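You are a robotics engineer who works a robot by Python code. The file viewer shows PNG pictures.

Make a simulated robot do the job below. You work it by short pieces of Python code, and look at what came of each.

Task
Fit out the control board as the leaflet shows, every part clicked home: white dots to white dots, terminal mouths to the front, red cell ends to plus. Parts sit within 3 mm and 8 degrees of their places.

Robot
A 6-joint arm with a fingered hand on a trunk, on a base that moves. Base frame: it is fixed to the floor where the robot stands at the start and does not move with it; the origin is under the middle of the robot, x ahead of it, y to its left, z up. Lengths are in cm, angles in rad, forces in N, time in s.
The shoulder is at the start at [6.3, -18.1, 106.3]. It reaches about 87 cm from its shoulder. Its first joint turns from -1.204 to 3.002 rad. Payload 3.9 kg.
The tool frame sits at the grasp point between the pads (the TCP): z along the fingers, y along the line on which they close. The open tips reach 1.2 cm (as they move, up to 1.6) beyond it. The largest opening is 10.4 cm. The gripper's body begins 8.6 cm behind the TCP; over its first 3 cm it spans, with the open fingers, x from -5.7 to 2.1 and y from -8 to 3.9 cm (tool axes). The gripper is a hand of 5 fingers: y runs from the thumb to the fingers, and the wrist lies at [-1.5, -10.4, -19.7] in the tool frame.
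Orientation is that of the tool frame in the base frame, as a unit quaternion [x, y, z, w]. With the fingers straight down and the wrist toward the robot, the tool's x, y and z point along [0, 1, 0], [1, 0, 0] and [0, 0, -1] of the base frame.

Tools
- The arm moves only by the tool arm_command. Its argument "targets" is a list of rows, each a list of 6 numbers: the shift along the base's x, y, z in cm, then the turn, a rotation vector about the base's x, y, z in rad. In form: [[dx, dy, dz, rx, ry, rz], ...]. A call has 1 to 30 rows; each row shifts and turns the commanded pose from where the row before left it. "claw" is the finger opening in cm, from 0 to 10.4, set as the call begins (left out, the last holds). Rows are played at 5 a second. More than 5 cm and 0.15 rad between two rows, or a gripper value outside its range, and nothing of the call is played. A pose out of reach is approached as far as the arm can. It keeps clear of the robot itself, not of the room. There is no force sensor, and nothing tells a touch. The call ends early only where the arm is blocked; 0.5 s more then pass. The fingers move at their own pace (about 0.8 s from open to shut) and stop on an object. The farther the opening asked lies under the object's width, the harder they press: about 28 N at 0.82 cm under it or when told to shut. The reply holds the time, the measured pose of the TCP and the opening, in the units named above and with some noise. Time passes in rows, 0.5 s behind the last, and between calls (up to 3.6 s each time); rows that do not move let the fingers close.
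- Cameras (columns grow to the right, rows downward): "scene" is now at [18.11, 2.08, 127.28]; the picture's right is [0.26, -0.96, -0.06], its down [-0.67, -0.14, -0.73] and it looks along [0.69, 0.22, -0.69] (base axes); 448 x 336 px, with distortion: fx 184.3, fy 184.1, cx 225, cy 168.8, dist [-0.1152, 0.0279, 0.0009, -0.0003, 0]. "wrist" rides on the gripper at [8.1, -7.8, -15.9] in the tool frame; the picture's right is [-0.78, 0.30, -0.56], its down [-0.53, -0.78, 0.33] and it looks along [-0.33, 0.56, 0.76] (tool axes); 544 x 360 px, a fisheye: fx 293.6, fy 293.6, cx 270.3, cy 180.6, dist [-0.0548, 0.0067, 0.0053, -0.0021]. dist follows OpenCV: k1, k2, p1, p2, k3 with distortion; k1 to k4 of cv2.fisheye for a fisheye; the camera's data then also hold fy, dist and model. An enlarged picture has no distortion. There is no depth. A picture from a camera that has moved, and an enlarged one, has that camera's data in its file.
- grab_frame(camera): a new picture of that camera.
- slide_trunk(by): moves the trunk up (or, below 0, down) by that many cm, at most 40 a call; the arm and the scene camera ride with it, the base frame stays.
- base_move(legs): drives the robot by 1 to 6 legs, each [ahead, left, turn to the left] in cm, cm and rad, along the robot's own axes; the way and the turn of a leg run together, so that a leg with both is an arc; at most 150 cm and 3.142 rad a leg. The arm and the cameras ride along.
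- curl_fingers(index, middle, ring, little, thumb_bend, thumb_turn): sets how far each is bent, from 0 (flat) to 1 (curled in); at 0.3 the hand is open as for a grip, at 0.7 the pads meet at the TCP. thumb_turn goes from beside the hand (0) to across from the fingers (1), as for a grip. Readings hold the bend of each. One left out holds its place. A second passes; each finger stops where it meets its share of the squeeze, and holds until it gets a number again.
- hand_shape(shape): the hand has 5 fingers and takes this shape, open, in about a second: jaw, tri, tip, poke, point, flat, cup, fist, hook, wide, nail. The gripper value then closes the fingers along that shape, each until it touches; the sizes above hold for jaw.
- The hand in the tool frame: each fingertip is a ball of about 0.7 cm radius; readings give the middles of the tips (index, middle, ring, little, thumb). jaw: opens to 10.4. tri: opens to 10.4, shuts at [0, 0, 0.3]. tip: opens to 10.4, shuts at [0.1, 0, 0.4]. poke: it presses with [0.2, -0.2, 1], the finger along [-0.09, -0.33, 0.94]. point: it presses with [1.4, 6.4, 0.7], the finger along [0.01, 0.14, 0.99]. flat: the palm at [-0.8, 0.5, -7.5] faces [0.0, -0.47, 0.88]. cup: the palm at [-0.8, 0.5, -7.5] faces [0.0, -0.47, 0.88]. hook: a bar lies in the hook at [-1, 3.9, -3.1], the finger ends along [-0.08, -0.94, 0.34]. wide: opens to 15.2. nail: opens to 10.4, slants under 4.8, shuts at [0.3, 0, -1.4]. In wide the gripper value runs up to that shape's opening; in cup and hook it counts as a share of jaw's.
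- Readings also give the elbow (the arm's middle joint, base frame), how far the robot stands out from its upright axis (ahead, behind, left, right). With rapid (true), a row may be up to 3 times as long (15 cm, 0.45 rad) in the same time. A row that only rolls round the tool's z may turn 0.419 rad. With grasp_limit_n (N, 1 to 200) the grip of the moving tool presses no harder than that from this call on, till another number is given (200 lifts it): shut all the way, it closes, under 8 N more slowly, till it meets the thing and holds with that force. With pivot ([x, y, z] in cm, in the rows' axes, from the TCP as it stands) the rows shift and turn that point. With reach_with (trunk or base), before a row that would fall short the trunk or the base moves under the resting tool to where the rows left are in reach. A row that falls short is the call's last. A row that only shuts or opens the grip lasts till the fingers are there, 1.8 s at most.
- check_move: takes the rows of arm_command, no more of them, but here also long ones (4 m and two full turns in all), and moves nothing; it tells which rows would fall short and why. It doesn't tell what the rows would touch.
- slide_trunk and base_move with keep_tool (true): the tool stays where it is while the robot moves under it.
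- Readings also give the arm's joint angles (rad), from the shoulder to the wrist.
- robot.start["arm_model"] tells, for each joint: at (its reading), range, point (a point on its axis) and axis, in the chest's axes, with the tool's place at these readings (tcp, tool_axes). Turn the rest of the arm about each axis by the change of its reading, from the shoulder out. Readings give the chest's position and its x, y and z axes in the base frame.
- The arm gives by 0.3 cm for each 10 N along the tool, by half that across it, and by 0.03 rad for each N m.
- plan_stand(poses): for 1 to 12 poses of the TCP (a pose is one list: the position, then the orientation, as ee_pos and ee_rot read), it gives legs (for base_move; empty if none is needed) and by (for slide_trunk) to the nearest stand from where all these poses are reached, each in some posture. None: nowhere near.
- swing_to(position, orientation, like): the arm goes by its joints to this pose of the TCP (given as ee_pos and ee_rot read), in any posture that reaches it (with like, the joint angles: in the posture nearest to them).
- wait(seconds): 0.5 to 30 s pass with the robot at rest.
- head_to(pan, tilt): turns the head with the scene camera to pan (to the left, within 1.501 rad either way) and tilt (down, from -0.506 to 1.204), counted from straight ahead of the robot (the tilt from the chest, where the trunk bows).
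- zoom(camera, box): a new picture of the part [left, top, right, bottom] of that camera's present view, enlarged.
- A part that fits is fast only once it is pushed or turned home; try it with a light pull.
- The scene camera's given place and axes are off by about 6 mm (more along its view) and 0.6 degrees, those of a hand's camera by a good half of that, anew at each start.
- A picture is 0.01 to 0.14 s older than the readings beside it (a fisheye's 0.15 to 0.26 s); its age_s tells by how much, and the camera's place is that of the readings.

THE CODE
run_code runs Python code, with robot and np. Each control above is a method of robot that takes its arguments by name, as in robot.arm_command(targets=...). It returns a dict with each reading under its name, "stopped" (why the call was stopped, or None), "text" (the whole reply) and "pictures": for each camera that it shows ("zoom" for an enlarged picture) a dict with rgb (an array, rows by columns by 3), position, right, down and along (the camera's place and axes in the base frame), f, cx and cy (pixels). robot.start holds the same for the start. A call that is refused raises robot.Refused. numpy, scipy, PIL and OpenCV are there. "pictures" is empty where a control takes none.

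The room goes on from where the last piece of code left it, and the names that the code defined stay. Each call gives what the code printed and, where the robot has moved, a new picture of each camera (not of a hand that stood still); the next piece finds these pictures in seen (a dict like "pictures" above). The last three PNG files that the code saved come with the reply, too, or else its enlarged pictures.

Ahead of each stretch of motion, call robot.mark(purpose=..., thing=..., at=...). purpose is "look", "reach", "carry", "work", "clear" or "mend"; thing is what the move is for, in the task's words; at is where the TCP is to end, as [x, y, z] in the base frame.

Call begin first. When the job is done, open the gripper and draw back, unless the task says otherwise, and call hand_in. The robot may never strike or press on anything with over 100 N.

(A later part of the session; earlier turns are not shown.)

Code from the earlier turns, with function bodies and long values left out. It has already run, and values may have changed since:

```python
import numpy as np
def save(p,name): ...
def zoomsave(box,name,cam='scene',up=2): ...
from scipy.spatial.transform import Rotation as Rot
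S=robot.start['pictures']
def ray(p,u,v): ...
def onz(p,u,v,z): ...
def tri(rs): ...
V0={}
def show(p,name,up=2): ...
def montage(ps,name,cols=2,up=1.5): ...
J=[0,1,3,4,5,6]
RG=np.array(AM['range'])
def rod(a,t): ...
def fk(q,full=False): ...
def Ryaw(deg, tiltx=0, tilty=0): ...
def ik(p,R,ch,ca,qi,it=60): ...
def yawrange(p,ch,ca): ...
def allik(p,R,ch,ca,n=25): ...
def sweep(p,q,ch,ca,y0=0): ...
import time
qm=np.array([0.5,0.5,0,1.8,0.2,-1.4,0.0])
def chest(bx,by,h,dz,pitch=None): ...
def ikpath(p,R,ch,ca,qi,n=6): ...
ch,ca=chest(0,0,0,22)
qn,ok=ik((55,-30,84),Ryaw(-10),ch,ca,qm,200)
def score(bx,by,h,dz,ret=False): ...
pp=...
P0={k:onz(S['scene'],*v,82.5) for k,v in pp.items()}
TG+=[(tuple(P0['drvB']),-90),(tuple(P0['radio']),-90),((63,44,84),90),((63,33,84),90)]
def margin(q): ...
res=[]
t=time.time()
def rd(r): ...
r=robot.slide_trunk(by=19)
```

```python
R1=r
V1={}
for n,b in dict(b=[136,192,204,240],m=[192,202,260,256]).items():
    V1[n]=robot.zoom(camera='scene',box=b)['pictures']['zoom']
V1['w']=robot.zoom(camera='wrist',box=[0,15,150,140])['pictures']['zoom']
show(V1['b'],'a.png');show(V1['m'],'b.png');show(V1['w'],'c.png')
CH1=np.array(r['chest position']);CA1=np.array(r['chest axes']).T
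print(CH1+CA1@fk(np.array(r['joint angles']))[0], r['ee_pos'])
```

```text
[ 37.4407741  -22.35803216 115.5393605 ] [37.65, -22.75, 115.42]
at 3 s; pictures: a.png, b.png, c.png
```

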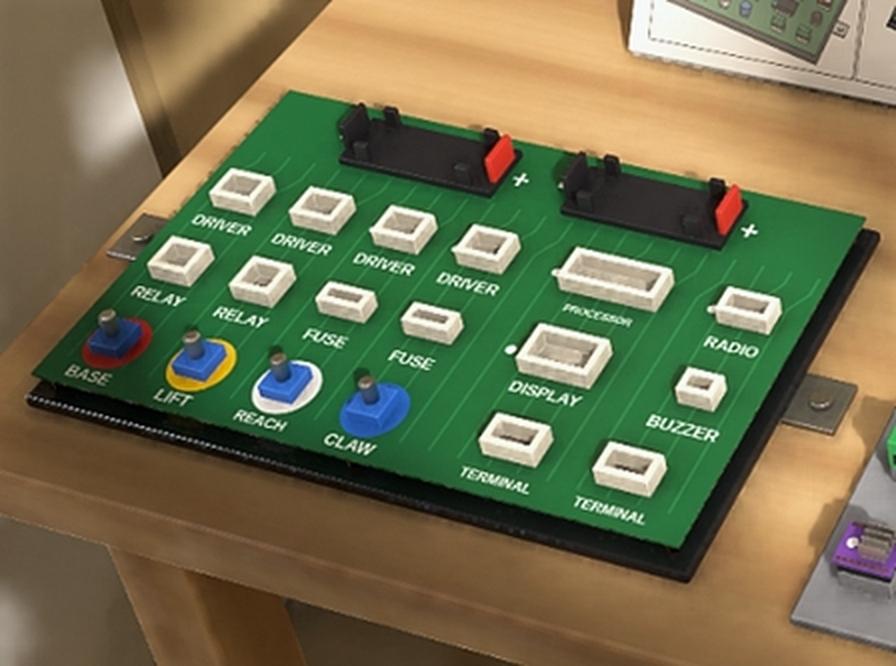

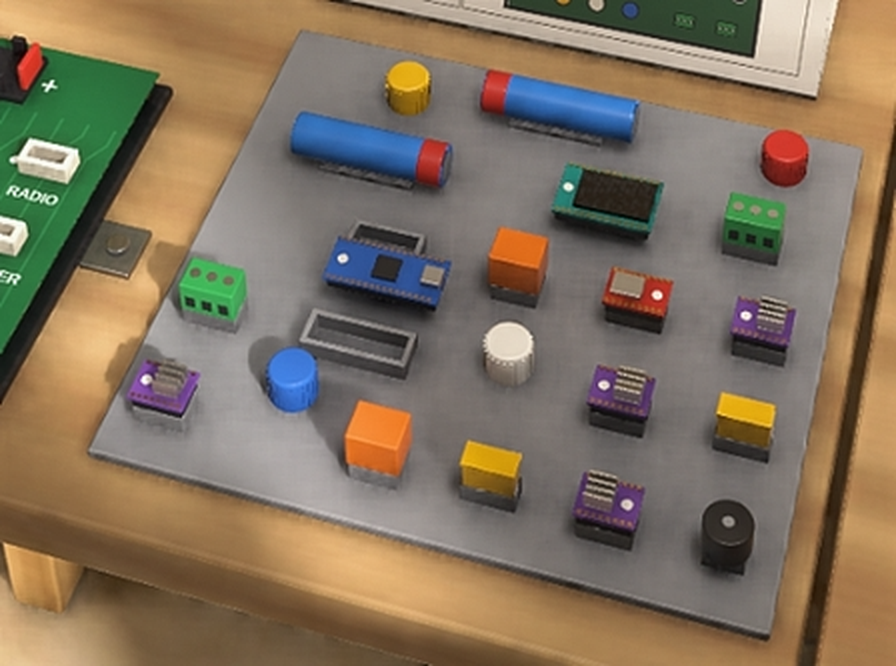

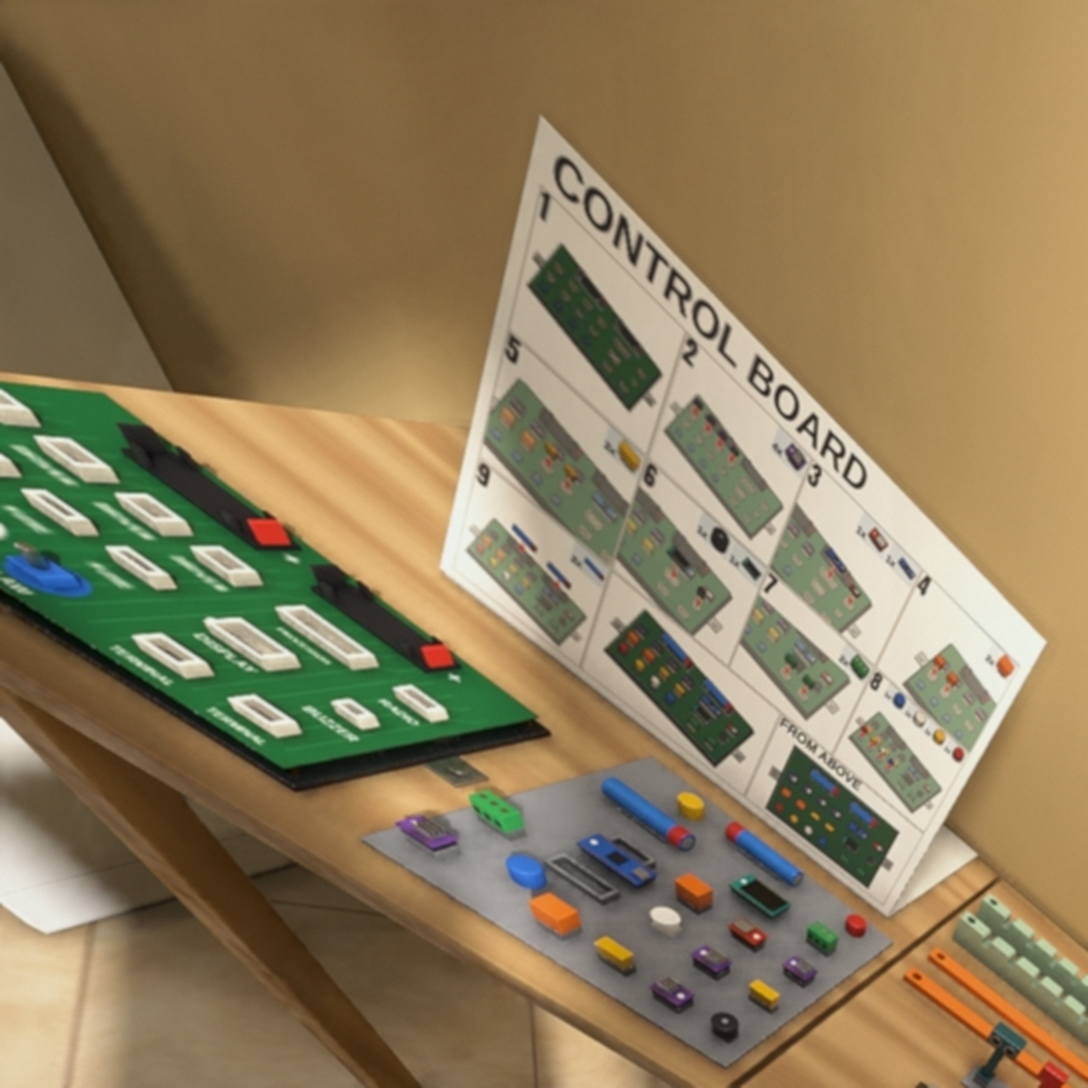

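```python
def T(*obs):
    x,e=tri([ray(p,(u+.5)/s-.5,(v+.5)/s-.5) for p,u,v,s in obs]); return x.round(2),np.round(e,2)
print('mFL',T((V1['m'],90,452,2),(V1['w'],362,836,2),(V0['mC'],51,771-499.5,1.5)))
print('mFR',T((V1['m'],770,632,2),(V1['w'],727,1064,2),(V0['mD'],1212-672,946-499.5,1.5)))
print('mBR',T((V1['m'],862,148,2),(V1['w'],892,941,2),(V0['mB'],1274-672,164,1.5)))
print('mBL',T((V1['m'],300,31,2),(V1['w'],654,758,2),(V0['mA'],298,67,1.5)))
print('bFR',T((V1['b'],678,547,2),(V1['w'],281,768,2),(V0['bR'],1000-672,460,1.5)))
print('bBR',T((V1['b'],866,217,2),(V1['w'],538,717,2),(V0['bR'],1222-672,117,1.5)))
print('bFL',T((V1['b'],33,375,2),(V0['bL'],46,383,1.5)))
print('leafTL',T((V1['w'],541,115,2),(S['scene'],174,71,1),(R1['pictures']['scene'],189,142,1)))
print('leafTR',T((V1['w'],1046,641,2),(S['scene'],274,74,1),(R1['pictures']['scene'],267,151,1)))
print('leafBR',T((V1['w'],888,916,2),(V1['m'],817,97,2)))
print('leafBL',T((V1['w'],441,570,2),(V1['b'],628,52,2)))
```

```text
mFL (array([52.93, 27.54, 81.29]), array([0.43, 0.74, 0.35]))
mFR (array([51.9 ,  3.01, 81.68]), array([0.29, 0.52, 0.3 ]))
mBR (array([73.76,  2.21, 81.61]), array([0.17, 0.23, 0.18]))
mBL (array([75.7 , 27.11, 80.53]), array([0.36, 0.51, 0.25]))
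bFR (array([53.73, 31.88, 82.42]), array([0.31, 0.64, 0.33]))
bBR (array([70.11, 31.45, 82.2 ]), array([0.31, 0.53, 0.28]))
bFL (array([54.1 , 58.07, 82.47]), array([0.04, 0.04]))
Traceback (most recent call last):
  File "code13", line 11, in <module>
    print('leafTL',T((V1['w'],541,115,2),(S['scene'],174,71,1),(R1['pictures']['scene'],189,142,1)))
                                                                ~~~~~~~~~~~~~~^^^^^^^^^
KeyError: 'scene'
at 3 s; pictures: none, as the robot has not moved
```

```python
print('leafTL',T((V1['w'],541,115,2),(S['scene'],174,71,1),(seen['scene'],189,142,1)))
print('leafTR',T((V1['w'],1046,641,2),(S['scene'],274,74,1),(seen['scene'],267,151,1)))
print('leafBR',T((V1['w'],888,916,2),(V1['m'],817,97,2)))
print('leafBL',T((V1['w'],441,570,2),(V1['b'],628,52,2)))
def chest(bx,by,h,dz=0):
    Rz=Rot.from_euler('z',h,degrees=True).as_matrix()
    return np.array([bx,by,0])+Rz@(CH1+[0,0,dz]),Rz@CA1
RGs=RG.copy()
def margin(q): 
    m=np.minimum(q[J]-RGs[J,0],RGs[J,1]-q[J]); m[2]=min(RGs[3,1]-q[3],(q[3]-0.5)*0.6); return min(m.min(),(-q[5]-0.15))
RG[1,0]=-0.9
TG=[((54.8,55,84.5),0),((59,55,84.5),0),((63,55,84),0),((63,55,89),0),((55,34,84),0),((67.5,38,84),0)]
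TG+=[(tuple(P0[k]),0) for k in('fuse2','drvD','term2','kred','drvA','fuse1','cell2','buzzer')]+[(tuple(P0['fuse2']+[0,0,6]),0),(tuple(P0['buzzer']+[0,0,6]),0)]
TG+=[(tuple(P0['drvB']),-90),(tuple(P0['radio']),-90),((63,55,84),90),((63,33,84),90)]
res=[]
for bx in (0,3,6,9,12):
  for by in (42,46,50,54,58):
    for h in (8,14,20,26,32):
      for dz in (-4,0):
        m=score(bx,by,h,dz);res.append((m.min()+0.05*np.minimum(m,0.3).sum(),m.min(),bx,by,h,dz,m.round(2)))
res.sort(key=lambda r:-r[0])
for r in res[:10]:print(np.round(r[:2],2),r[2:6],r[6].tolist())
print(score(*res[0][2:6],True)[1].round(2))
RG[1,0]=RGs[1,0]
```

```text
leafTL (array([ 93.54,  45.74, 106.78]), array([0.67, 0.4 , 0.7 ]))
leafTR (array([ 91.68,   3.75, 106.93]), array([0.12, 0.35, 0.32]))
leafBR (array([75.91,  4.16, 82.07]), array([0.23, 0.23]))
leafBL (array([78.18, 45.74, 81.24]), array([0.58, 0.58]))
[-0.04 -0.23] (3, 42, 14, 0) [-0.23, -0.13, -0.06, -0.09, 0.23, 0.27, 0.66, 0.55, 0.41, 0.24, 0.52, 0.65, 0.34, 0.73, 0.75, 0.6, 0.19, 0.25, 0.1, 0.34]
[-0.07 -0.25] (3, 50, 8, -4) [-0.25, -0.15, -0.07, -0.09, 0.36, 0.32, 0.57, 0.44, 0.28, -0.08, 0.63, 0.71, 0.25, 0.69, 0.64, 0.74, 0.23, 0.19, 0.23, 0.24]
[-0.09 -0.28] (6, 50, 8, 0) [-0.28, -0.18, -0.09, -0.13, 0.34, 0.31, 0.59, 0.48, 0.33, 0.11, 0.63, 0.7, 0.31, 0.66, 0.68, 0.56, 0.28, 0.26, 0.22, 0.26]
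[-0.11 -0.26] (3, 46, 8, 0) [-0.26, -0.17, -0.09, -0.13, 0.23, 0.25, 0.57, 0.44, 0.28, -0.02, 0.52, 0.75, 0.22, 0.69, 0.65, 0.73, 0.29, 0.14, 0.02, 0.23]
[-0.15 -0.31] (3, 46, 8, -4) [-0.31, -0.21, -0.12, -0.15, 0.21, 0.24, 0.63, 0.51, 0.35, 0.14, 0.53, 0.66, 0.3, 0.74, 0.7, 0.66, 0.19, 0.22, 0.15, 0.25]
[-0.17 -0.34] (6, 46, 8, 0) [-0.34, -0.23, -0.15, -0.19, 0.19, 0.22, 0.65, 0.54, 0.4, 0.23, 0.51, 0.65, 0.36, 0.75, 0.73, 0.62, 0.24, 0.28, 0.15, 0.27]
[-0.21 -0.36] (3, 42, 8, -4) [-0.36, -0.25, -0.17, -0.2, 0.08, 0.16, 0.67, 0.55, 0.41, 0.23, 0.38, 0.63, 0.33, 0.71, 0.7, 0.59, 0.17, 0.23, 0.04, 0.27]
[-0.24 -0.39] (6, 42, 8, 0) [-0.39, -0.28, -0.19, -0.24, 0.06, 0.14, 0.69, 0.58, 0.45, 0.3, 0.36, 0.62, 0.38, 0.7, 0.73, 0.56, 0.22, 0.29, 0.09, 0.29]
[-0.32 -0.45] (6, 42, 8, -4) [-0.45, -0.33, -0.23, -0.27, 0.03, 0.12, 0.75, 0.64, 0.51, 0.37, 0.36, 0.52, 0.45, 0.6, 0.65, 0.48, 0.12, 0.28, 0.07, 0.2]
[-0.35 -0.47] (9, 42, 8, 0) [-0.47, -0.35, -0.25, -0.31, 0.0, 0.1, 0.75, 0.66, 0.55, 0.42, 0.34, 0.52, 0.49, 0.6, 0.61, 0.47, 0.18, 0.31, 0.05, 0.23]
[[ 0.32 -0.63  1.34 -0.86 -1.09  0.43]
 [ 0.46 -0.54  1.19 -0.77 -1.1   0.49]
 [ 0.6  -0.46  0.99 -0.71 -1.05  0.57]
 [ 0.63 -0.49  1.11 -0.7  -1.18  0.49]
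 [ 0.17 -0.17  1.81 -0.31 -1.32  0.19]
 [ 0.56 -0.13  1.23 -0.3  -1.15  0.31]
 [ 0.03  0.76  1.6   0.56 -0.98  0.32]
 [ 0.23  0.66  1.42  0.54 -1.02  0.18]
 [ 0.44  0.56  1.19  0.48 -1.02  0.05]
 [ 0.64  0.52  0.9   0.47 -0.95 -0.09]
 [ 0.1   0.12  1.84 -0.04 -1.29  0.27]
 [-0.07  0.58  1.86  0.32 -1.13  0.44]
 [ 0.59  0.36  1.07  0.26 -1.02  0.08]
 [-0.21  0.89  1.78  0.56 -0.88  0.53]
 [ 0.    0.9   1.74  0.65 -1.06  0.44]
 [-0.36  1.2   1.91  0.64 -0.82  0.8 ]
 [ 0.33  0.27  1.41 -0.4  -1.81  1.64]
 [ 0.65  0.23  0.92 -0.46 -1.62  1.66]
 [ 0.95 -0.18  0.67  0.49 -1.37 -1.24]
 [ 0.72  0.21  1.09  0.81 -1.66 -1.32]]
at 3 s; pictures: none, as the robot has not moved
```

```python
RG[1,0]=-0.9
TG=[((54.8,55,85),30),((59,55,84.5),0),((63,55,84),0),((63,55,89),0),((55,34,84),0),((67.5,38,84),0)]
TG+=[(tuple(P0[k]),0) for k in('fuse2','drvD','term2','drvA','fuse1','cell2')]+[(tuple(P0['fuse2']+[0,0,6]),0),(tuple(P0['buzzer']+[0,0,3]),-40),(tuple(P0['kred']),-30)]
TG+=[(tuple(P0['drvB']),-90),(tuple(P0['radio']),-90),((63,44,84),90),((63,33,84),90)]
res=[]
for bx in (0,3,6,9):
  for by in (46,50,54,58,62):
    for h in (10,15,20,25,30):
      for dz in (-4,0):
        m=score(bx,by,h,dz);res.append((m.min()+0.05*np.minimum(m,0.3).sum(),m.min(),bx,by,h,dz,m.round(2)))
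res.sort(key=lambda r:-r[0])
for r in res[:10]:print(np.round(r[:2],2),r[2:6],r[6].tolist())
print(score(*res[0][2:6],True)[1].round(2))
RG[1,0]=RGs[1,0]
```

```text
[0.29 0.07] (0, 46, 20, 0) [0.1, 0.07, 0.13, 0.11, 0.54, 0.45, 0.58, 0.46, 0.3, 0.69, 0.74, 0.25, 0.59, 0.75, 0.08, 0.22, 0.18, 0.28, 0.28]
[ 0.21 -0.  ] (3, 50, 15, 0) [0.04, -0.0, 0.07, 0.04, 0.53, 0.47, 0.57, 0.45, 0.3, 0.65, 0.72, 0.28, 0.64, 0.74, 0.1, 0.26, 0.22, 0.36, 0.32]
[ 0.2  -0.01] (6, 58, 10, -4) [0.08, -0.01, 0.07, 0.05, 0.46, 0.56, 0.52, 0.4, 0.23, 0.55, 0.49, 0.28, 0.6, 0.67, 0.05, 0.26, 0.27, 0.19, 0.19]
[ 0.16 -0.04] (0, 46, 15, -4) [-0.02, -0.04, 0.04, 0.01, 0.41, 0.39, 0.61, 0.48, 0.32, 0.64, 0.69, 0.26, 0.68, 0.61, 0.1, 0.17, 0.18, 0.27, 0.28]
[ 0.15 -0.05] (0, 50, 15, -4) [0.07, 0.03, 0.1, 0.08, 0.56, 0.48, 0.55, 0.41, 0.23, 0.66, 0.74, 0.2, 0.62, 0.73, -0.05, 0.21, 0.15, 0.28, 0.25]
[ 0.14 -0.07] (3, 46, 15, 0) [-0.06, -0.07, 0.01, -0.02, 0.39, 0.38, 0.63, 0.51, 0.37, 0.64, 0.68, 0.32, 0.71, 0.71, 0.19, 0.21, 0.25, 0.35, 0.33]
[ 0.13 -0.07] (6, 54, 10, 0) [-0.01, -0.07, 0.01, -0.02, 0.55, 0.45, 0.54, 0.42, 0.27, 0.62, 0.7, 0.28, 0.63, 0.73, 0.09, 0.31, 0.25, 0.28, 0.27]
[ 0.12 -0.07] (3, 54, 10, -4) [0.02, -0.04, 0.04, 0.01, 0.55, 0.46, 0.52, 0.39, 0.2, 0.63, 0.75, 0.21, 0.6, 0.71, -0.07, 0.25, 0.18, 0.25, 0.23]
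[ 0.1 -0.1] (3, 46, 15, -4) [-0.09, -0.1, -0.02, -0.04, 0.38, 0.38, 0.69, 0.58, 0.44, 0.55, 0.58, 0.4, 0.68, 0.62, 0.28, 0.11, 0.3, 0.29, 0.25]
[ 0.1  -0.08] (0, 46, 15, 0) [0.01, -0.01, 0.06, 0.03, 0.41, 0.39, 0.55, 0.41, 0.23, 0.69, 0.74, 0.17, 0.63, 0.7, -0.08, 0.27, 0.09, 0.17, 0.18]
[[ 0.36 -0.3   1.58 -0.19 -1.29 -0.18]
 [ 0.47 -0.34  1.3  -0.59 -1.18  0.47]
 [ 0.59 -0.27  1.11 -0.53 -1.12  0.52]
 [ 0.63 -0.29  1.22 -0.52 -1.25  0.46]
 [ 0.14  0.13  1.83 -0.09 -1.34  0.37]
 [ 0.54  0.09  1.25 -0.12 -1.16  0.34]
 [-0.09  0.98  1.47  0.76 -0.79  0.38]
 [ 0.18  0.84  1.27  0.73 -0.88  0.16]
 [ 0.45  0.73  1.01  0.66 -0.91 -0.02]
 [ 0.02  0.44  1.83  0.16 -1.22  0.48]
 [-0.24  0.9   1.78  0.49 -0.9   0.67]
 [ 0.61  0.54  0.92  0.42 -0.94  0.04]
 [-0.25  1.23  1.62  0.86 -0.74  0.59]
 [-0.24  1.    1.75  0.33 -1.22  1.36]
 [ 0.72  0.57  0.63  0.1  -0.86  0.56]
 [ 0.28  0.49  1.37 -0.16 -1.78  1.73]
 [ 0.66  0.41  0.81 -0.32 -1.55  1.67]
 [ 0.79  0.2   0.97  0.77 -1.57 -1.28]
 [ 0.74  0.41  0.97  0.95 -1.62 -1.38]]
at 3 s; pictures: none, as the robot has not moved
```

```python
def relpose(p,R,bx,by,h):
    Rz=Rot.from_euler('z',-h,degrees=True).as_matrix()
    return (Rz@(np.array(p)-[bx,by,0])).round(2).tolist()+Rot.from_matrix(Rz@R).as_quat().round(4).tolist()
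for st in ((0,47,21),(1,49,21),(2,50,19)):
    print(st,score(*st,0).round(2).tolist())
    for p,y in TG:
        try:
            r=robot.plan_stand(poses=[relpose(p,Ryaw(y),*st)])
            if r.get('legs') or r.get('by'): print(np.round(p,1),y,r['text'])
        except robot.Refused as e: print('ref',e)
print(r)
```

```text
(0, 47, 21) [0.14, 0.1, 0.16, 0.15, 0.6, 0.47, 0.58, 0.46, 0.3, 0.68, 0.67, 0.25, 0.43, 0.75, 0.08, 0.23, 0.19, 0.3, 0.3]
[54.8 55.  85. ] 30 legs: [[0.0, 7.5, 0.0]]
by: 0.0
[59.  55.  84.5] 0 legs: [[0.0, 7.5, 0.0]]
by: 0.0
[63 55 84] 0 legs: [[0.0, 0.0, 0.262]]
by: 0.0
[63 55 89] 0 legs: []
by: -20.0
[67.5 38.  84. ] 0 legs: []
by: -10.0
[59.3  5.2 82.5] 0 legs: [[0.0, -7.5, 0.0]]
by: 0.0
[63.5  5.4 82.5] 0 legs: [[7.5, -7.5, 0.0]]
by: 0.0
[68.   6.4 82.5] 0 legs: [[7.5, -7.5, 0.0]]
by: 0.0
[71.6 14.6 82.5] 0 legs: [[7.5, -7.5, 0.0]]
by: 0.0
[71.6  5.4 82.5] -30 legs: [[7.5, -7.5, 0.0]]
by: -10.0
[55.   9.3 82.5] -90 legs: []
by: -10.0
[63.6 10.  82.5] -90 legs: []
by: -20.0
[63 44 84] 90 legs: []
by: -20.0
[63 33 84] 90 legs: [[7.5, 0.0, 0.0]]
by: -10.0
(1, 49, 21) [0.17, 0.12, 0.18, 0.16, 0.61, 0.52, 0.5, 0.46, 0.3, 0.64, 0.55, 0.28, -1.0, 0.5, 0.1, 0.24, 0.23, 0.36, 0.34]
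[54.8 55.  85. ] 30 legs: [[0.0, 7.5, 0.0]]
by: 0.0
[59.  55.  84.5] 0 legs: [[0.0, 7.5, 0.0]]
by: 0.0
[63 55 84] 0 legs: []
by: -20.0
[67.5 38.  84. ] 0 legs: []
by: -10.0
[59.3  5.2 82.5] 0 legs: [[0.0, -7.5, 0.0]]
by: 0.0
[63.5  5.4 82.5] 0 legs: [[7.5, -7.5, 0.0]]
by: 0.0
[68.   6.4 82.5] 0 legs: [[7.5, -7.5, 0.0]]
by: 0.0
[71.6 14.6 82.5] 0 legs: [[7.5, -7.5, 0.0]]
by: 0.0
[71.6  5.4 82.5] -30 legs: [[7.5, -7.5, 0.0]]
by: -10.0
[63.6 10.  82.5] -90 legs: []
by: -20.0
[63 44 84] 90 legs: []
by: -20.0
[63 33 84] 90 legs: [[7.5, -7.5, 0.0]]
by: 0.0
(2, 50, 19) [0.13, 0.08, 0.15, 0.13, 0.59, 0.53, 0.53, 0.45, 0.3, 0.63, 0.57, 0.28, -1.0, 0.66, 0.1, 0.25, 0.24, 0.37, 0.35]
[54.8 55.  85. ] 30 legs: [[0.0, 7.5, 0.0]]
by: 0.0
[59.  55.  84.5] 0 legs: [[0.0, 7.5, 0.0]]
by: 0.0
[63 55 84] 0 legs: [[0.0, 0.0, 0.262]]
by: 0.0
[63 55 89] 0 legs: [[0.0, 7.5, 0.0]]
by: 0.0
[67.5 38.  84. ] 0 legs: []
by: -10.0
[59.3  5.2 82.5] 0 legs: [[0.0, -7.5, 0.0]]
by: 0.0
[63.5  5.4 82.5] 0 legs: [[7.5, -7.5, 0.0]]
by: 0.0
[68.   6.4 82.5] 0 legs: [[7.5, -7.5, 0.0]]
by: 0.0
[71.6 14.6 82.5] 0 legs: []
by: -20.0
[71.6  5.4 82.5] -30 legs: [[7.5, -7.5, 0.0]]
by: -10.0
[63.6 10.  82.5] -90 legs: []
by: -20.0
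[63 44 84] 90 legs: []
by: -20.0
[63 33 84] 90 legs: []
by: -20.0
{'stopped': None, 'text': 'legs: []\nby: -20.0', 'legs': [], 'by': -20.0, 'pictures': {}}
at 3 s; pictures: scene, wrist
```

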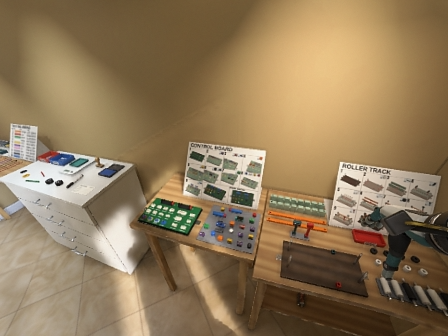

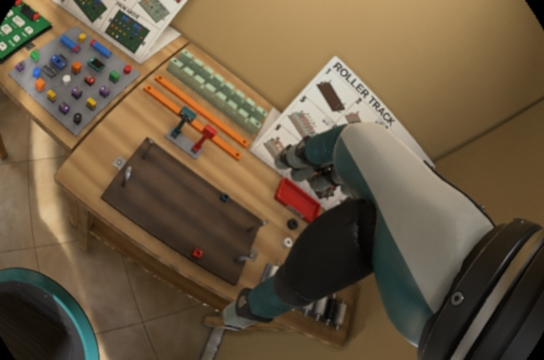

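```python
cur=R1
def rowto(pose,cur):
    return (np.array(pose[:3])-cur['ee_pos']).tolist()+(Rot.from_quat(pose[3:])*Rot.from_quat(cur['ee_rot']).inv()).as_rotvec().tolist()
for p,y in [TG[i] for i in (1,2,3,5,6,8,11,14,16,18)]:
    r=robot.check_move(targets=[rowto(relpose(p,Ryaw(y),0,47,21),cur)])
    print(np.round(p,1),y,r['text'])
```

```text
[59.  55.  84.5] 0 would fall short: row 1 (row 1: joint 4 at its end (1 is at the shoulder); short by 21.6 cm and 0.227 rad; the last pose is in reach with the trunk moved by 5.0 cm; with reach_with the robot looks for a place from which the rows are in reach)
fingertips at the last pose, as now bent (base frame): [[63.4, -15.0, 84.5], [62.9, -16.7, 84.4], [62.3, -18.2, 84.8], [61.6, -19.6, 86.7], [52.3, -11.4, 84.5]]
[63 55 84] 0 would fall short: row 1 (row 1: joint 4 at its end (1 is at the shoulder); short by 22.7 cm and 0.227 rad; the last pose is in reach with the trunk moved by 5.0 cm; with reach_with the robot looks for a place from which the rows are in reach)
fingertips at the last pose, as now bent (base frame): [[67.2, -16.5, 84.0], [66.7, -18.1, 83.9], [66.0, -19.7, 84.3], [65.3, -21.0, 86.2], [56.1, -12.8, 84.0]]
[63 55 89] 0 would fall short: row 1 (row 1: joint 4 at its end (1 is at the shoulder); short by 20.4 cm and 0.209 rad; the last pose is in reach with the trunk moved by 5.0 cm; with reach_with the robot looks for a place from which the rows are in reach)
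fingertips at the last pose, as now bent (base frame): [[67.2, -16.5, 89.0], [66.7, -18.1, 88.9], [66.0, -19.7, 89.3], [65.3, -21.0, 91.2], [56.1, -12.8, 89.0]]
[67.5 38.  84. ] 0 would fall short: row 1 (row 1: joint 4 at its end (1 is at the shoulder); short by 3.7 cm and 0.052 rad; another posture of the arm reaches the last pose; with reach_with the robot looks for a place from which the rows are in reach)
fingertips at the last pose, as now bent (base frame): [[65.3, -33.9, 84.0], [64.8, -35.6, 83.9], [64.2, -37.1, 84.3], [63.4, -38.5, 86.2], [54.2, -30.3, 84.0]]
[59.3  5.2 82.5] 0 would fall short: row 1 (row 1: the arm can't take that pose from this posture; short by 41.0 cm and 0.314 rad; another posture of the arm reaches the last pose; with reach_with the robot looks for a place from which the rows are in reach)
fingertips at the last pose, as now bent (base frame): [[45.9, -61.6, 82.5], [45.3, -63.3, 82.4], [44.7, -64.8, 82.8], [44.0, -66.2, 84.7], [34.7, -58.0, 82.5]]
[68.   6.4 82.5] 0 would fall short: row 1 (row 1: the arm can't take that pose from this posture; short by 40.0 cm and 0.297 rad; another posture of the arm reaches the last pose; with reach_with the robot looks for a place from which the rows are in reach)
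fingertips at the last pose, as now bent (base frame): [[54.4, -63.6, 82.5], [53.9, -65.3, 82.4], [53.3, -66.8, 82.8], [52.6, -68.2, 84.7], [43.3, -60.0, 82.5]]
[71.6 14.6 82.5] 0 would fall short: row 1 (row 1: joint 6 at its end (1 is at the shoulder); short by 11.4 cm and 0.07 rad; another posture of the arm reaches the last pose; with reach_with the robot looks for a place from which the rows are in reach)
fingertips at the last pose, as now bent (base frame): [[60.8, -57.3, 82.5], [60.2, -58.9, 82.4], [59.6, -60.5, 82.8], [58.9, -61.8, 84.7], [49.6, -53.6, 82.5]]
[71.6  5.4 82.5] -30 every row is in reach
fingertips at the last pose, as now bent (base frame): [[56.0, -68.5, 82.5], [54.7, -69.6, 82.4], [53.4, -70.7, 82.8], [52.1, -71.5, 84.7], [48.2, -59.7, 82.5]]
[63.6 10.  82.5] -90 would fall short: row 1 (row 1: joint 4 at its end (1 is at the shoulder); short by 15.7 cm and 0.628 rad; another posture of the arm reaches the last pose; with reach_with the robot looks for a place from which the rows are in reach)
fingertips at the last pose, as now bent (base frame): [[44.4, -62.8, 82.5], [42.8, -62.3, 82.4], [41.2, -61.7, 82.8], [39.9, -60.9, 84.7], [48.1, -51.7, 82.5]]
[63 33 84] 90 would fall short: row 1 (row 1: joint 6 at its end (1 is at the shoulder); short by 26.9 cm and 0.855 rad; another posture of the arm reaches the last pose; with reach_with the robot looks for a place from which the rows are in reach)
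fingertips at the last pose, as now bent (base frame): [[55.2, -29.8, 84.0], [56.8, -30.4, 83.9], [58.4, -31.0, 84.3], [59.7, -31.7, 86.2], [51.5, -41.0, 84.0]]
at 3 s; pictures: scene, wrist
```

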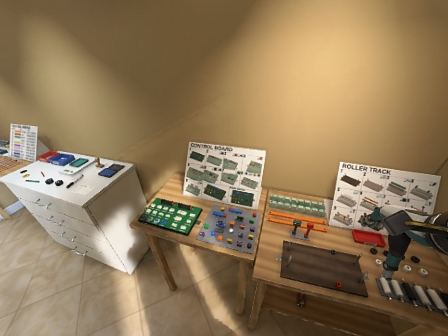

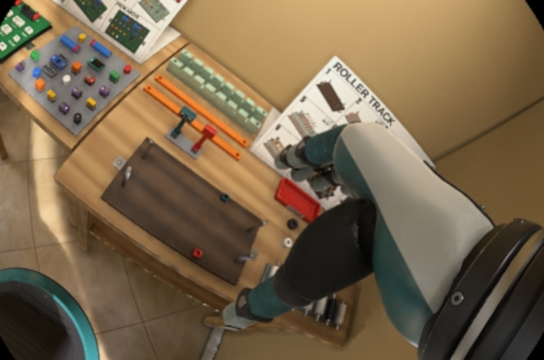

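```python
def reach(p,R,st,cur):
    t=robot.check_move(targets=[rowto(relpose(p,R,*st),cur)])['text']
    return ('every row' in t) or ('another posture' in t)
st=(0,47,21)
for x,z in((55,85),(59,84.5),(63,84),(63,89)):
    out=[]
    for y in (48,50,52,53,54,55):
        q,ok=ikpath((x,y,z),Ryaw(0),*chest(*st),qn)
        out.append((y,reach((x,y,z),Ryaw(0),st,cur),q[:2].round(2).tolist()))
    print(x,z,out)
```

```text
55 85 [(48, False, [0.28, -0.24]), (50, False, [0.29, -0.28]), (52, False, [0.31, -0.33]), (53, False, [0.33, -0.35]), (54, True, [0.34, -0.36]), (55, True, [0.35, -0.38])]
59 84.5 [(48, True, [0.38, -0.17]), (50, False, [0.4, -0.21]), (52, False, [0.42, -0.25]), (53, False, [0.43, -0.27]), (54, False, [0.44, -0.29]), (55, False, [0.45, -0.3])]
63 84 [(48, True, [0.48, -0.11]), (50, True, [0.51, -0.15]), (52, True, [0.53, -0.19]), (53, True, [0.54, -0.2]), (54, True, [0.56, -0.22]), (55, False, [0.57, -0.24])]
63 89 [(48, True, [0.53, -0.12]), (50, True, [0.55, -0.16]), (52, True, [0.57, -0.2]), (53, True, [0.58, -0.22]), (54, True, [0.59, -0.24]), (55, False, [0.6, -0.26])]
at 3 s; pictures: scene, wrist
```

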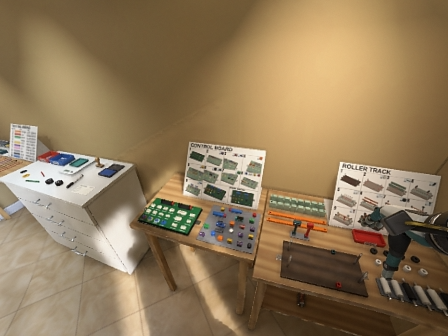

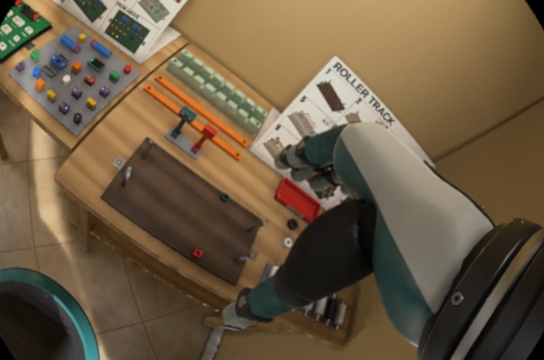

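```python
ST=(1,50,20)
ch,ca=chest(*ST)
for p in((54,26,103),(55,26,100),(55.5,25.5,90),(55.5,25.5,83),(63,48,84),(63,51.5,84),(59.2,9.8,83),(59.2,9.8,88),(63.5,5.4,83),(63.5,5.4,88)):
    q,ok=ikpath(p,Ryaw(0),ch,ca,qn,12);print(p,ok,q.round(2))
sc=seen['scene']
print('roller leaflet bottom',onz(sc,334,222,81),onz(sc,432,238,81))
print('post',tri([ray(S['wrist'],205,46),ray(seen['wrist'],149,142)]),tri([ray(S['wrist'],283,47),ray(seen['wrist'],210,131)]))
```

```text
(54, 26, 103) False [ 0.01  1.17  0.    2.27  0.75 -1.47  0.96]
(55, 26, 100) True [-0.12  1.23  0.    2.22  0.68 -1.3   1.01]
(55.5, 25.5, 90) True [-0.08  0.79  0.    2.03  0.4  -1.28  0.69]
(55.5, 25.5, 83) True [-0.09  0.61  0.    1.87  0.28 -1.15  0.57]
(63, 48, 84) True [ 0.43 -0.08  0.    1.42 -0.3  -1.23  0.37]
(63, 51.5, 84) True [ 0.47 -0.15  0.    1.35 -0.39 -1.2   0.4 ]
(59.2, 9.8, 83) True [-0.17  1.02  0.    1.55  0.74 -0.76  0.47]
(59.2, 9.8, 88) True [-0.35  1.28  0.    1.66  0.82 -0.67  0.71]
(63.5, 5.4, 83) True [ 0.13  0.94  0.    1.23  0.87 -0.83  0.1 ]
(63.5, 5.4, 88) True [ 0.05  1.07  0.    1.37  0.94 -0.87  0.22]
roller leaflet bottom [ 77.24090486 -33.12317449  81.        ] [ 77.25584649 -76.95769184  81.        ]
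post (array([ 55.57008383, -10.55301077,  89.07626508]), [0.24588177077498924, 0.24588177077499132]) (array([ 65.08318453, -18.32932542,  89.19525244]), [0.011573275853857408, 0.011573275853854616])
at 3 s; pictures: none, as the robot has not moved
```

```python
pA=(56,27,99)
q,ok=ikpath(pA,Ryaw(0),ch,ca,qn,12);print(ok,q.round(2))
pose=relpose(pA,Ryaw(0),*ST);print(pose)
robot.mark(purpose='reach',thing='first driver on the parts mat',at=[55.5,25.5,84])
r=robot.swing_to(position=pose[:3],orientation=pose[3:],like=q.tolist());print(r['text'])
```

```text
True [ 0.06  0.91  0.    2.16  0.55 -1.5   0.77]
[43.82, -40.42, 99.0, 0.8192, 0.5736, 0.0, 0.0]
time_s: 9.6
ee_pos: [43.81, -40.34, 98.97]
ee_rot: [0.819, 0.574, 0.0, 0.001]
width: 10.39
shape: jaw
bend: [0.3, 0.3, 0.3, 0.3, 0.3, 0.97]
fingertips: [[0.58, 5.87, 0.3], [-1.11, 5.9, 0.38], [-2.81, 5.97, -0.01], [-4.22, 5.71, -1.91], [-0.03, -5.9, 0.2]]
joint angles: [0.068, 0.89, 0.0, 2.173, 0.532, -1.518, 0.759]
elbow: [5.27, -44.01, 106.04]
trunk travel left (down, up): [-36.9, 8.9]
robot x, y, heading: [-0.04, 0.04, -0.0]
stands out: [50.9, 28.4, 28.4, 52.2]
chest position: [-2.38, -0.42, 126.55]
chest axes: [[0.9998, 0.0001, -0.0223], [0.0, 1.0, 0.0035], [0.0223, -0.0035, 0.9997]]
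head pan, tilt: [0.265, 0.56]
at 10 s; pictures: scene, wrist
```

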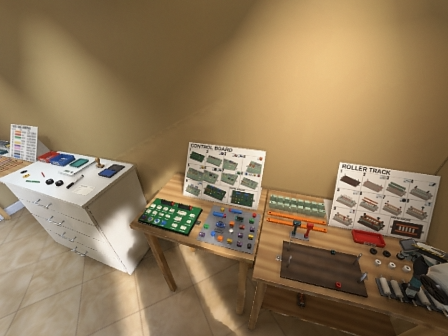

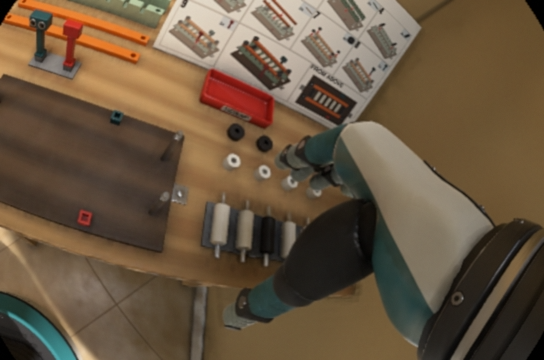

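```python
print('floor seen',onz(S['scene'],2,333,0).round(0),onz(S['scene'],128,237,0).round(0),onz(S['scene'],100,333,0).round(0))
def leg_to(cur,bx,by,hdeg):
    x,y,h=cur['robot x, y, heading']; th=np.radians(hdeg)-h
    D=Rot.from_euler('z',-h).as_matrix()[:2,:2]@np.array([bx-x,by-y])
    M=np.eye(2) if abs(th)<1e-6 else np.array([[np.sin(th),-(1-np.cos(th))],[1-np.cos(th),np.sin(th)]])/th
    a=np.linalg.solve(M,D); return np.array([a[0],a[1],th])
L=leg_to(r,*ST);print(L)
robot.mark(purpose='reach',thing='first driver on the parts mat',at=[55.5,25.5,84])
r=robot.base_move(legs=[(L*0.72).tolist()]);print(r['text'])
```

```text
floor seen [-13. 135.   0.] [57. 98.  0.] [ 2. 79. -0.]
[ 9.74908336 49.27016302  0.34906585]
time_s: 12.4
ee_pos: [54.99, 7.55, 98.99]
ee_rot: [0.743, 0.67, 0.001, 0.001]
width: 10.39
shape: jaw
bend: [0.3, 0.3, 0.3, 0.3, 0.3, 0.97]
fingertips: [[0.58, 5.87, 0.3], [-1.11, 5.9, 0.38], [-2.81, 5.97, -0.01], [-4.22, 5.71, -1.91], [-0.03, -5.9, 0.2]]
joint angles: [0.07, 0.894, 0.0, 2.171, 0.538, -1.518, 0.761]
elbow: [18.8, -5.24, 106.02]
trunk travel left (down, up): [-36.9, 8.8]
robot x, y, heading: [3.3, 36.2, 0.239]
stands out: [50.9, 30.5, 28.4, 52.2]
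chest position: [0.39, 35.08, 126.47]
chest axes: [[0.9698, 0.2427, -0.0224], [-0.2427, 0.9701, 0.0028], [0.0224, 0.0028, 0.9997]]
head pan, tilt: [0.265, 0.56]
at 12 s; pictures: scene, wrist
```

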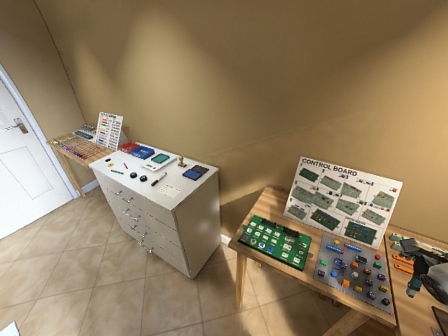

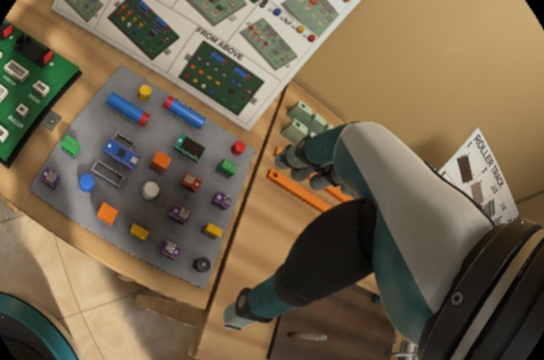

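```python
cur=r
def proj(p,X):
    X=np.atleast_2d(X)-np.array(p['position'])
    c=np.c_[X@p['right'],X@p['down'],X@p['along']]
    x=c[:,0]/c[:,2];y=c[:,1]/c[:,2]
    if p.get('dist') is not None and len(p['dist']):
        k=p['dist']
        if 'fish' in str(p.get('model')):
            rr=np.hypot(x,y);th=np.arctan2(np.hypot(c[:,0],c[:,1]),c[:,2]);td=th*(1+k[0]*th**2+k[1]*th**4+k[2]*th**6+k[3]*th**8)
            rho=np.hypot(c[:,0],c[:,1])+1e-12;x=c[:,0]/rho*td;y=c[:,1]/rho*td
        else:
            r2=x*x+y*y;s=1+k[0]*r2+k[1]*r2**2
            x,y=x*s+2*k[2]*x*y+k[3]*(r2+2*x*x),y*s+k[2]*(r2+2*y*y)+2*k[3]*x*y
    return np.c_[x*p['f']+p['cx'],y*p.get('fy',p['f'])+p['cy']]
for i in range(4):
    g=robot.grab_frame(camera='wrist');p=g['pictures']['wrist'];print(list(g.keys()),p['position'],p['along'],p['right'])
for i in range(3):
    g=robot.zoom(camera='wrist',box=[150,190,240,280]);p=g['pictures']['zoom'];print(list(g.keys()),p['position'],p['along'],p['f'],p['cx'],p['cy'],p['rgb'].shape)
print(cur['ee_pos'],cur['ee_rot'])
show(p,'a.png')
```

```text
['stopped', 'text', 'taken', 'pictures'] [ 48.02  16.15 114.81] [ 0.5191 -0.3882 -0.7615] [ 0.2143 -0.8034  0.5556]
['stopped', 'text', 'taken', 'pictures'] [ 48.02  16.15 114.81] [ 0.5191 -0.3882 -0.7615] [ 0.2143 -0.8034  0.5556]
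['stopped', 'text', 'taken', 'pictures'] [ 48.02  16.15 114.81] [ 0.5191 -0.3882 -0.7615] [ 0.2143 -0.8034  0.5556]
['stopped', 'text', 'taken', 'pictures'] [ 48.02  16.15 114.81] [ 0.5191 -0.3882 -0.7615] [ 0.2143 -0.8034  0.5556]
['stopped', 'text', '5.17 times; it has an f, cx and cy of its own', 'pictures'] [ 48.02  16.15 114.81] [ 0.5191 -0.3882 -0.7615] 1518.7 701.0 -42.6 (544, 544, 3)
['stopped', 'text', '5.17 times; it has an f, cx and cy of its own', 'pictures'] [ 48.02  16.15 114.81] [ 0.5191 -0.3882 -0.7615] 1518.7 701.0 -42.6 (544, 544, 3)
['stopped', 'text', '5.17 times; it has an f, cx and cy of its own', 'pictures'] [ 48.02  16.15 114.81] [ 0.5191 -0.3882 -0.7615] 1518.7 701.0 -42.6 (544, 544, 3)
[54.99, 7.55, 98.99] [0.743, 0.67, 0.001, 0.001]
at 12 s; pictures: a.png
```

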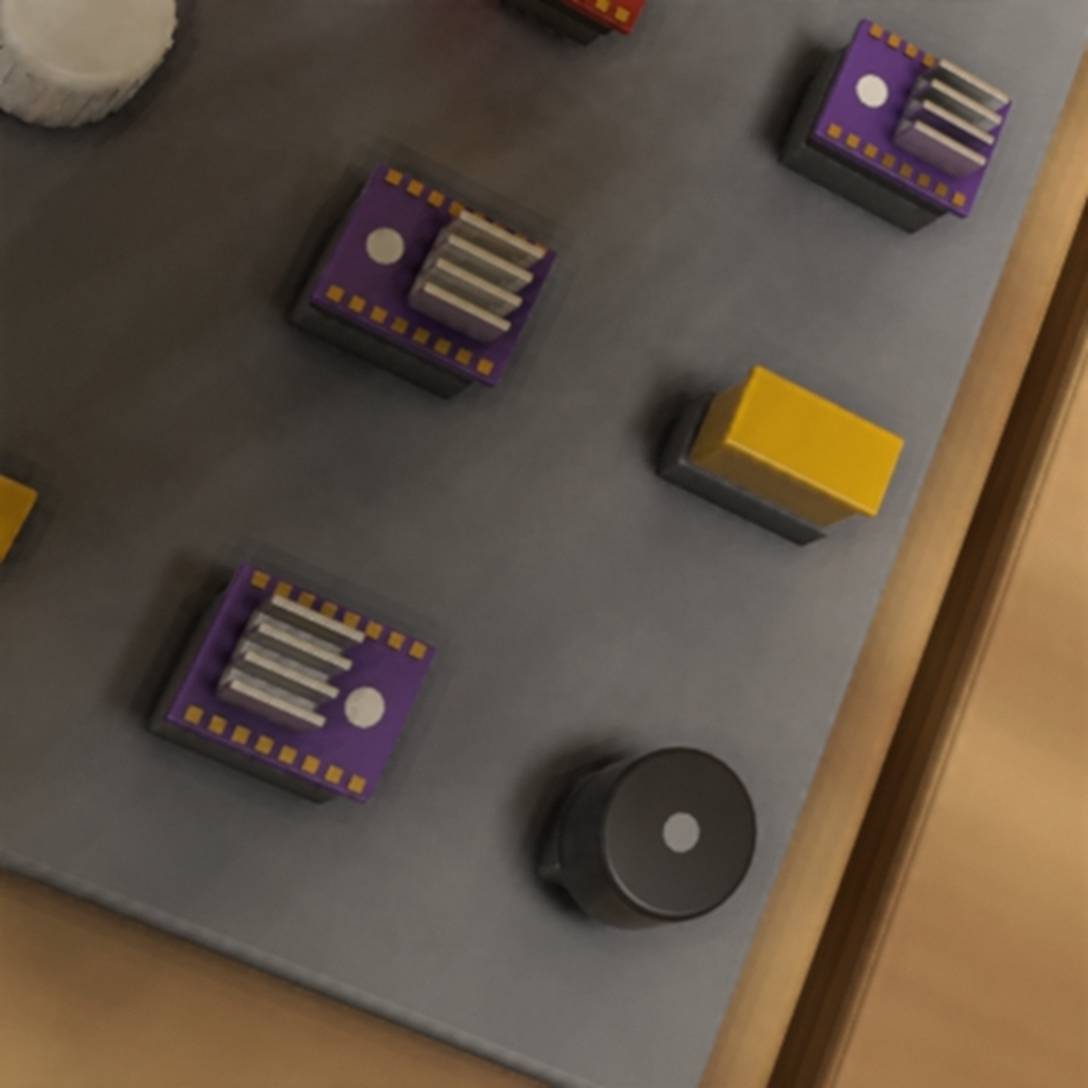

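```python
VIEWS={}
SZ={'wrist':(544,360),'scene':(448,336)}
def capture(name,cam,pts,half=None,margin=None):
    """zoom tiles so that each world point is well inside one"""
    full=robot.grab_frame(camera=cam)['pictures'][cam]
    W,H=SZ[cam]; half=half or (45 if cam=='wrist' else 30)
    v=VIEWS.get(name) or dict(cam=cam,full=full,tiles=[],boxes=[],ee=(np.array(cur['ee_pos']),np.array(cur['ee_rot'])),cur={k:x for k,x in cur.items() if k!='pictures'})
    for X in pts:
        X=np.array(X,float);uv=proj(full,X)[0]
        if (X-full['position'])@full['along']<3 or not(3<uv[0]<W-3 and 3<uv[1]<H-3): continue
        m=(margin or 1.8)*full['f']/np.linalg.norm(X-full['position'])
        if any(max(uv[0]-m,0)>=b[0] and min(uv[0]+m,W)<=b[2] and max(uv[1]-m,0)>=b[1] and min(uv[1]+m,H)<=b[3] for b in v['boxes']): continue
        h=max(half,m+1)
        c=np.clip(uv,[h,h],[W-h,H-h]);b=[int(c[0]-h),int(c[1]-h),int(c[0]+h),int(c[1]+h)]
        try: t=robot.zoom(camera=cam,box=b)['pictures']['zoom']
        except robot.Refused as e: print('zoom refused',b,e);continue
        v['tiles'].append(t);v['boxes'].append(b)
    VIEWS[name]=v;return v
# rough board layout
SOCK0={}
for n,(u,v_) in dict(S1=(243,185),S2=(322,203),S3=(403,222),S4=(487,242),proc=(615,272),radio=(749,303),R1=(181,254),R2=(262,273),F1=(347,296),F2=(432,317),disp=(563,347),buzzer=(701,381),T1=(515,432),T2=(629,461),H1=(430,160),H2=(655,210),K1=(108,315),K2=(192,336),K3=(279,358),K4=(368,381)).items():
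    SOCK0[n]=onz(V1['b'],u/2,v_/2,83.1 if n[0] not in 'KH' else (83.9 if n[0]=='K' else 82.6))
print({k:v[:2].round(1).tolist() for k,v in SOCK0.items()})
t=time.time()
capture('w1','wrist',list(P0.values())+list(SOCK0.values()))
capture('s1','scene',list(P0.values())+list(SOCK0.values()))
print(time.time()-t,len(VIEWS['w1']['tiles']),len(VIEWS['s1']['tiles']))
LOG=[]
def logr(r):
    global cur
    cur=r
    if r.get('pictures',{}).get('wrist'):
        p=r['pictures']['wrist'];R=Rot.from_quat(r['ee_rot']).as_matrix();print('cam in tool',(R.T@(p['position']-np.array(r['ee_pos']))).round(3))
p=VIEWS['w1']['full'];R=Rot.from_quat(cur['ee_rot']).as_matrix();print((R.T@(p['position']-np.array(cur['ee_pos']))).round(3),R.T@p['along'],R.T@p['right'])
p=S['wrist'];R=Rot.from_quat(robot.start['ee_rot']).as_matrix();print((R.T@(p['position']-np.array(robot.start['ee_pos']))).round(3),R.T@p['along'],R.T@p['right'])
p=V1['w'];R=Rot.from_quat(R1['ee_rot']).as_matrix();print((R.T@(p['position']-np.array(R1['ee_pos']))).round(3),R.T@p['along'],R.T@p['right'])
print(repr(cur['ee_pos']),repr(cur['ee_rot']))
```

```text
{'S1': [64.2, 55.7], 'S2': [64.1, 52.1], 'S3': [64.0, 48.4], 'S4': [63.9, 44.6], 'proc': [63.8, 39.1], 'radio': [63.6, 33.4], 'R1': [60.3, 55.9], 'R2': [60.3, 52.2], 'F1': [60.1, 48.4], 'F2': [59.9, 44.7], 'disp': [59.9, 39.3], 'buzzer': [59.7, 33.6], 'T1': [55.9, 39.1], 'T2': [55.8, 34.6], 'H1': [67.9, 49.5], 'H2': [67.6, 39.3], 'K1': [56.3, 56.0], 'K2': [56.2, 52.3], 'K3': [56.1, 48.6], 'K4': [56.0, 44.9]}
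18.71492910385132 17 6
[  7.838  -7.774 -15.841] [-0.33275055  0.55418871  0.76301916] [-0.77695788  0.29751803 -0.55487556]
[  8.153  -8.012 -15.997] [-0.33648072  0.55420217  0.76138506] [-0.77669057  0.29407069 -0.55716805]
[  8.121  -7.861 -15.699] [-0.3339292   0.55459047  0.76220053] [-0.77540515  0.29805804 -0.55651885]
[54.99, 7.55, 98.99] [0.743, 0.67, 0.001, 0.001]
at 12 s; pictures: 148_zoom.png, 149_zoom.png, 150_zoom.png
```

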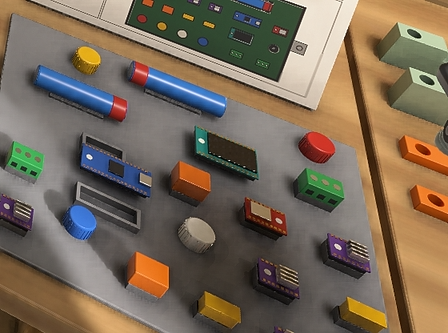

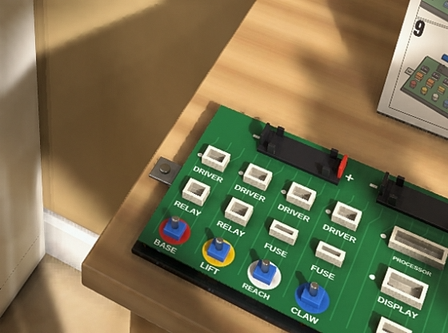

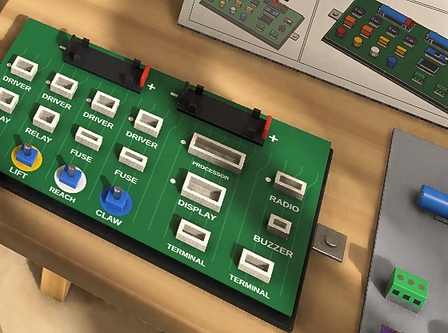

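```python
robot.mark(purpose='reach',thing='first driver on the parts mat',at=[55.5,25.5,84])
L=leg_to(cur,*ST);print(L)
r=robot.base_move(legs=[L.tolist()])
r=robot.head_to(pan=-0.68,tilt=0.88)
r=robot.hand_shape(shape='tip');print(r['text']);cur=r
```

```text
[ 1.79905632 13.88132247  0.11006585]
time_s: 19.6
ee_pos: [55.47, 18.24, 98.99]
ee_rot: [0.722, 0.692, 0.001, -0.001]
width: 10.15
shape: tip
bend: [0.31, 0.9, 0.93, 0.93, 0.3, 0.97]
fingertips: [[-0.03, 5.6, 0.28], [-0.87, -0.32, -4.31], [-2.54, -0.66, -5.18], [-3.71, -0.83, -5.56], [-0.03, -5.9, 0.2]]
joint angles: [0.072, 0.892, 0.0, 2.171, 0.538, -1.52, 0.759]
elbow: [20.09, 3.5, 106.1]
trunk travel left (down, up): [-36.9, 8.8]
robot x, y, heading: [1.37, 43.66, 0.305]
stands out: [50.3, 29.4, 28.4, 52.2]
chest position: [-0.68, 42.34, 126.47]
chest axes: [[0.9533, 0.3011, -0.0222], [-0.3011, 0.9536, 0.0036], [0.0223, 0.0033, 0.9997]]
head pan, tilt: [-0.681, 0.88]
at 20 s; pictures: scene, wrist
```

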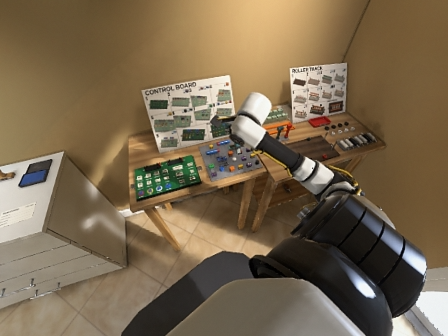

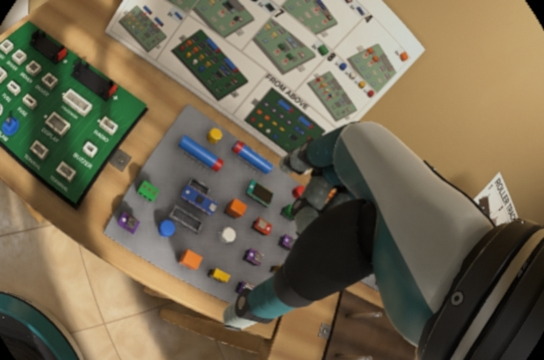

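```python
f=VIEWS['s1']['full']
for z in (0,40,80): print(z,onz(f,15,323,z).round(0))
capture('w2','wrist',list(P0.values())+list(SOCK0.values()))
capture('s2','scene',list(P0.values())+list(SOCK0.values()))
robot.mark(purpose='look',thing='the floor left of the base',at=cur['ee_pos'])
r=robot.head_to(pan=1.5,tilt=1.15);print(r['stopped'],r['robot x, y, heading'],r['time_s'])
g=robot.grab_frame(camera='scene')['pictures']['scene'];show(g,'a.png',2.4);GL=g
```

```text
0 [-29. 185.   0.]
40 [-18. 146.  40.]
80 [ -7. 107.  80.]
None [1.37, 43.66, 0.305] 22.0
at 22 s; pictures: scene, wrist, a.png
```

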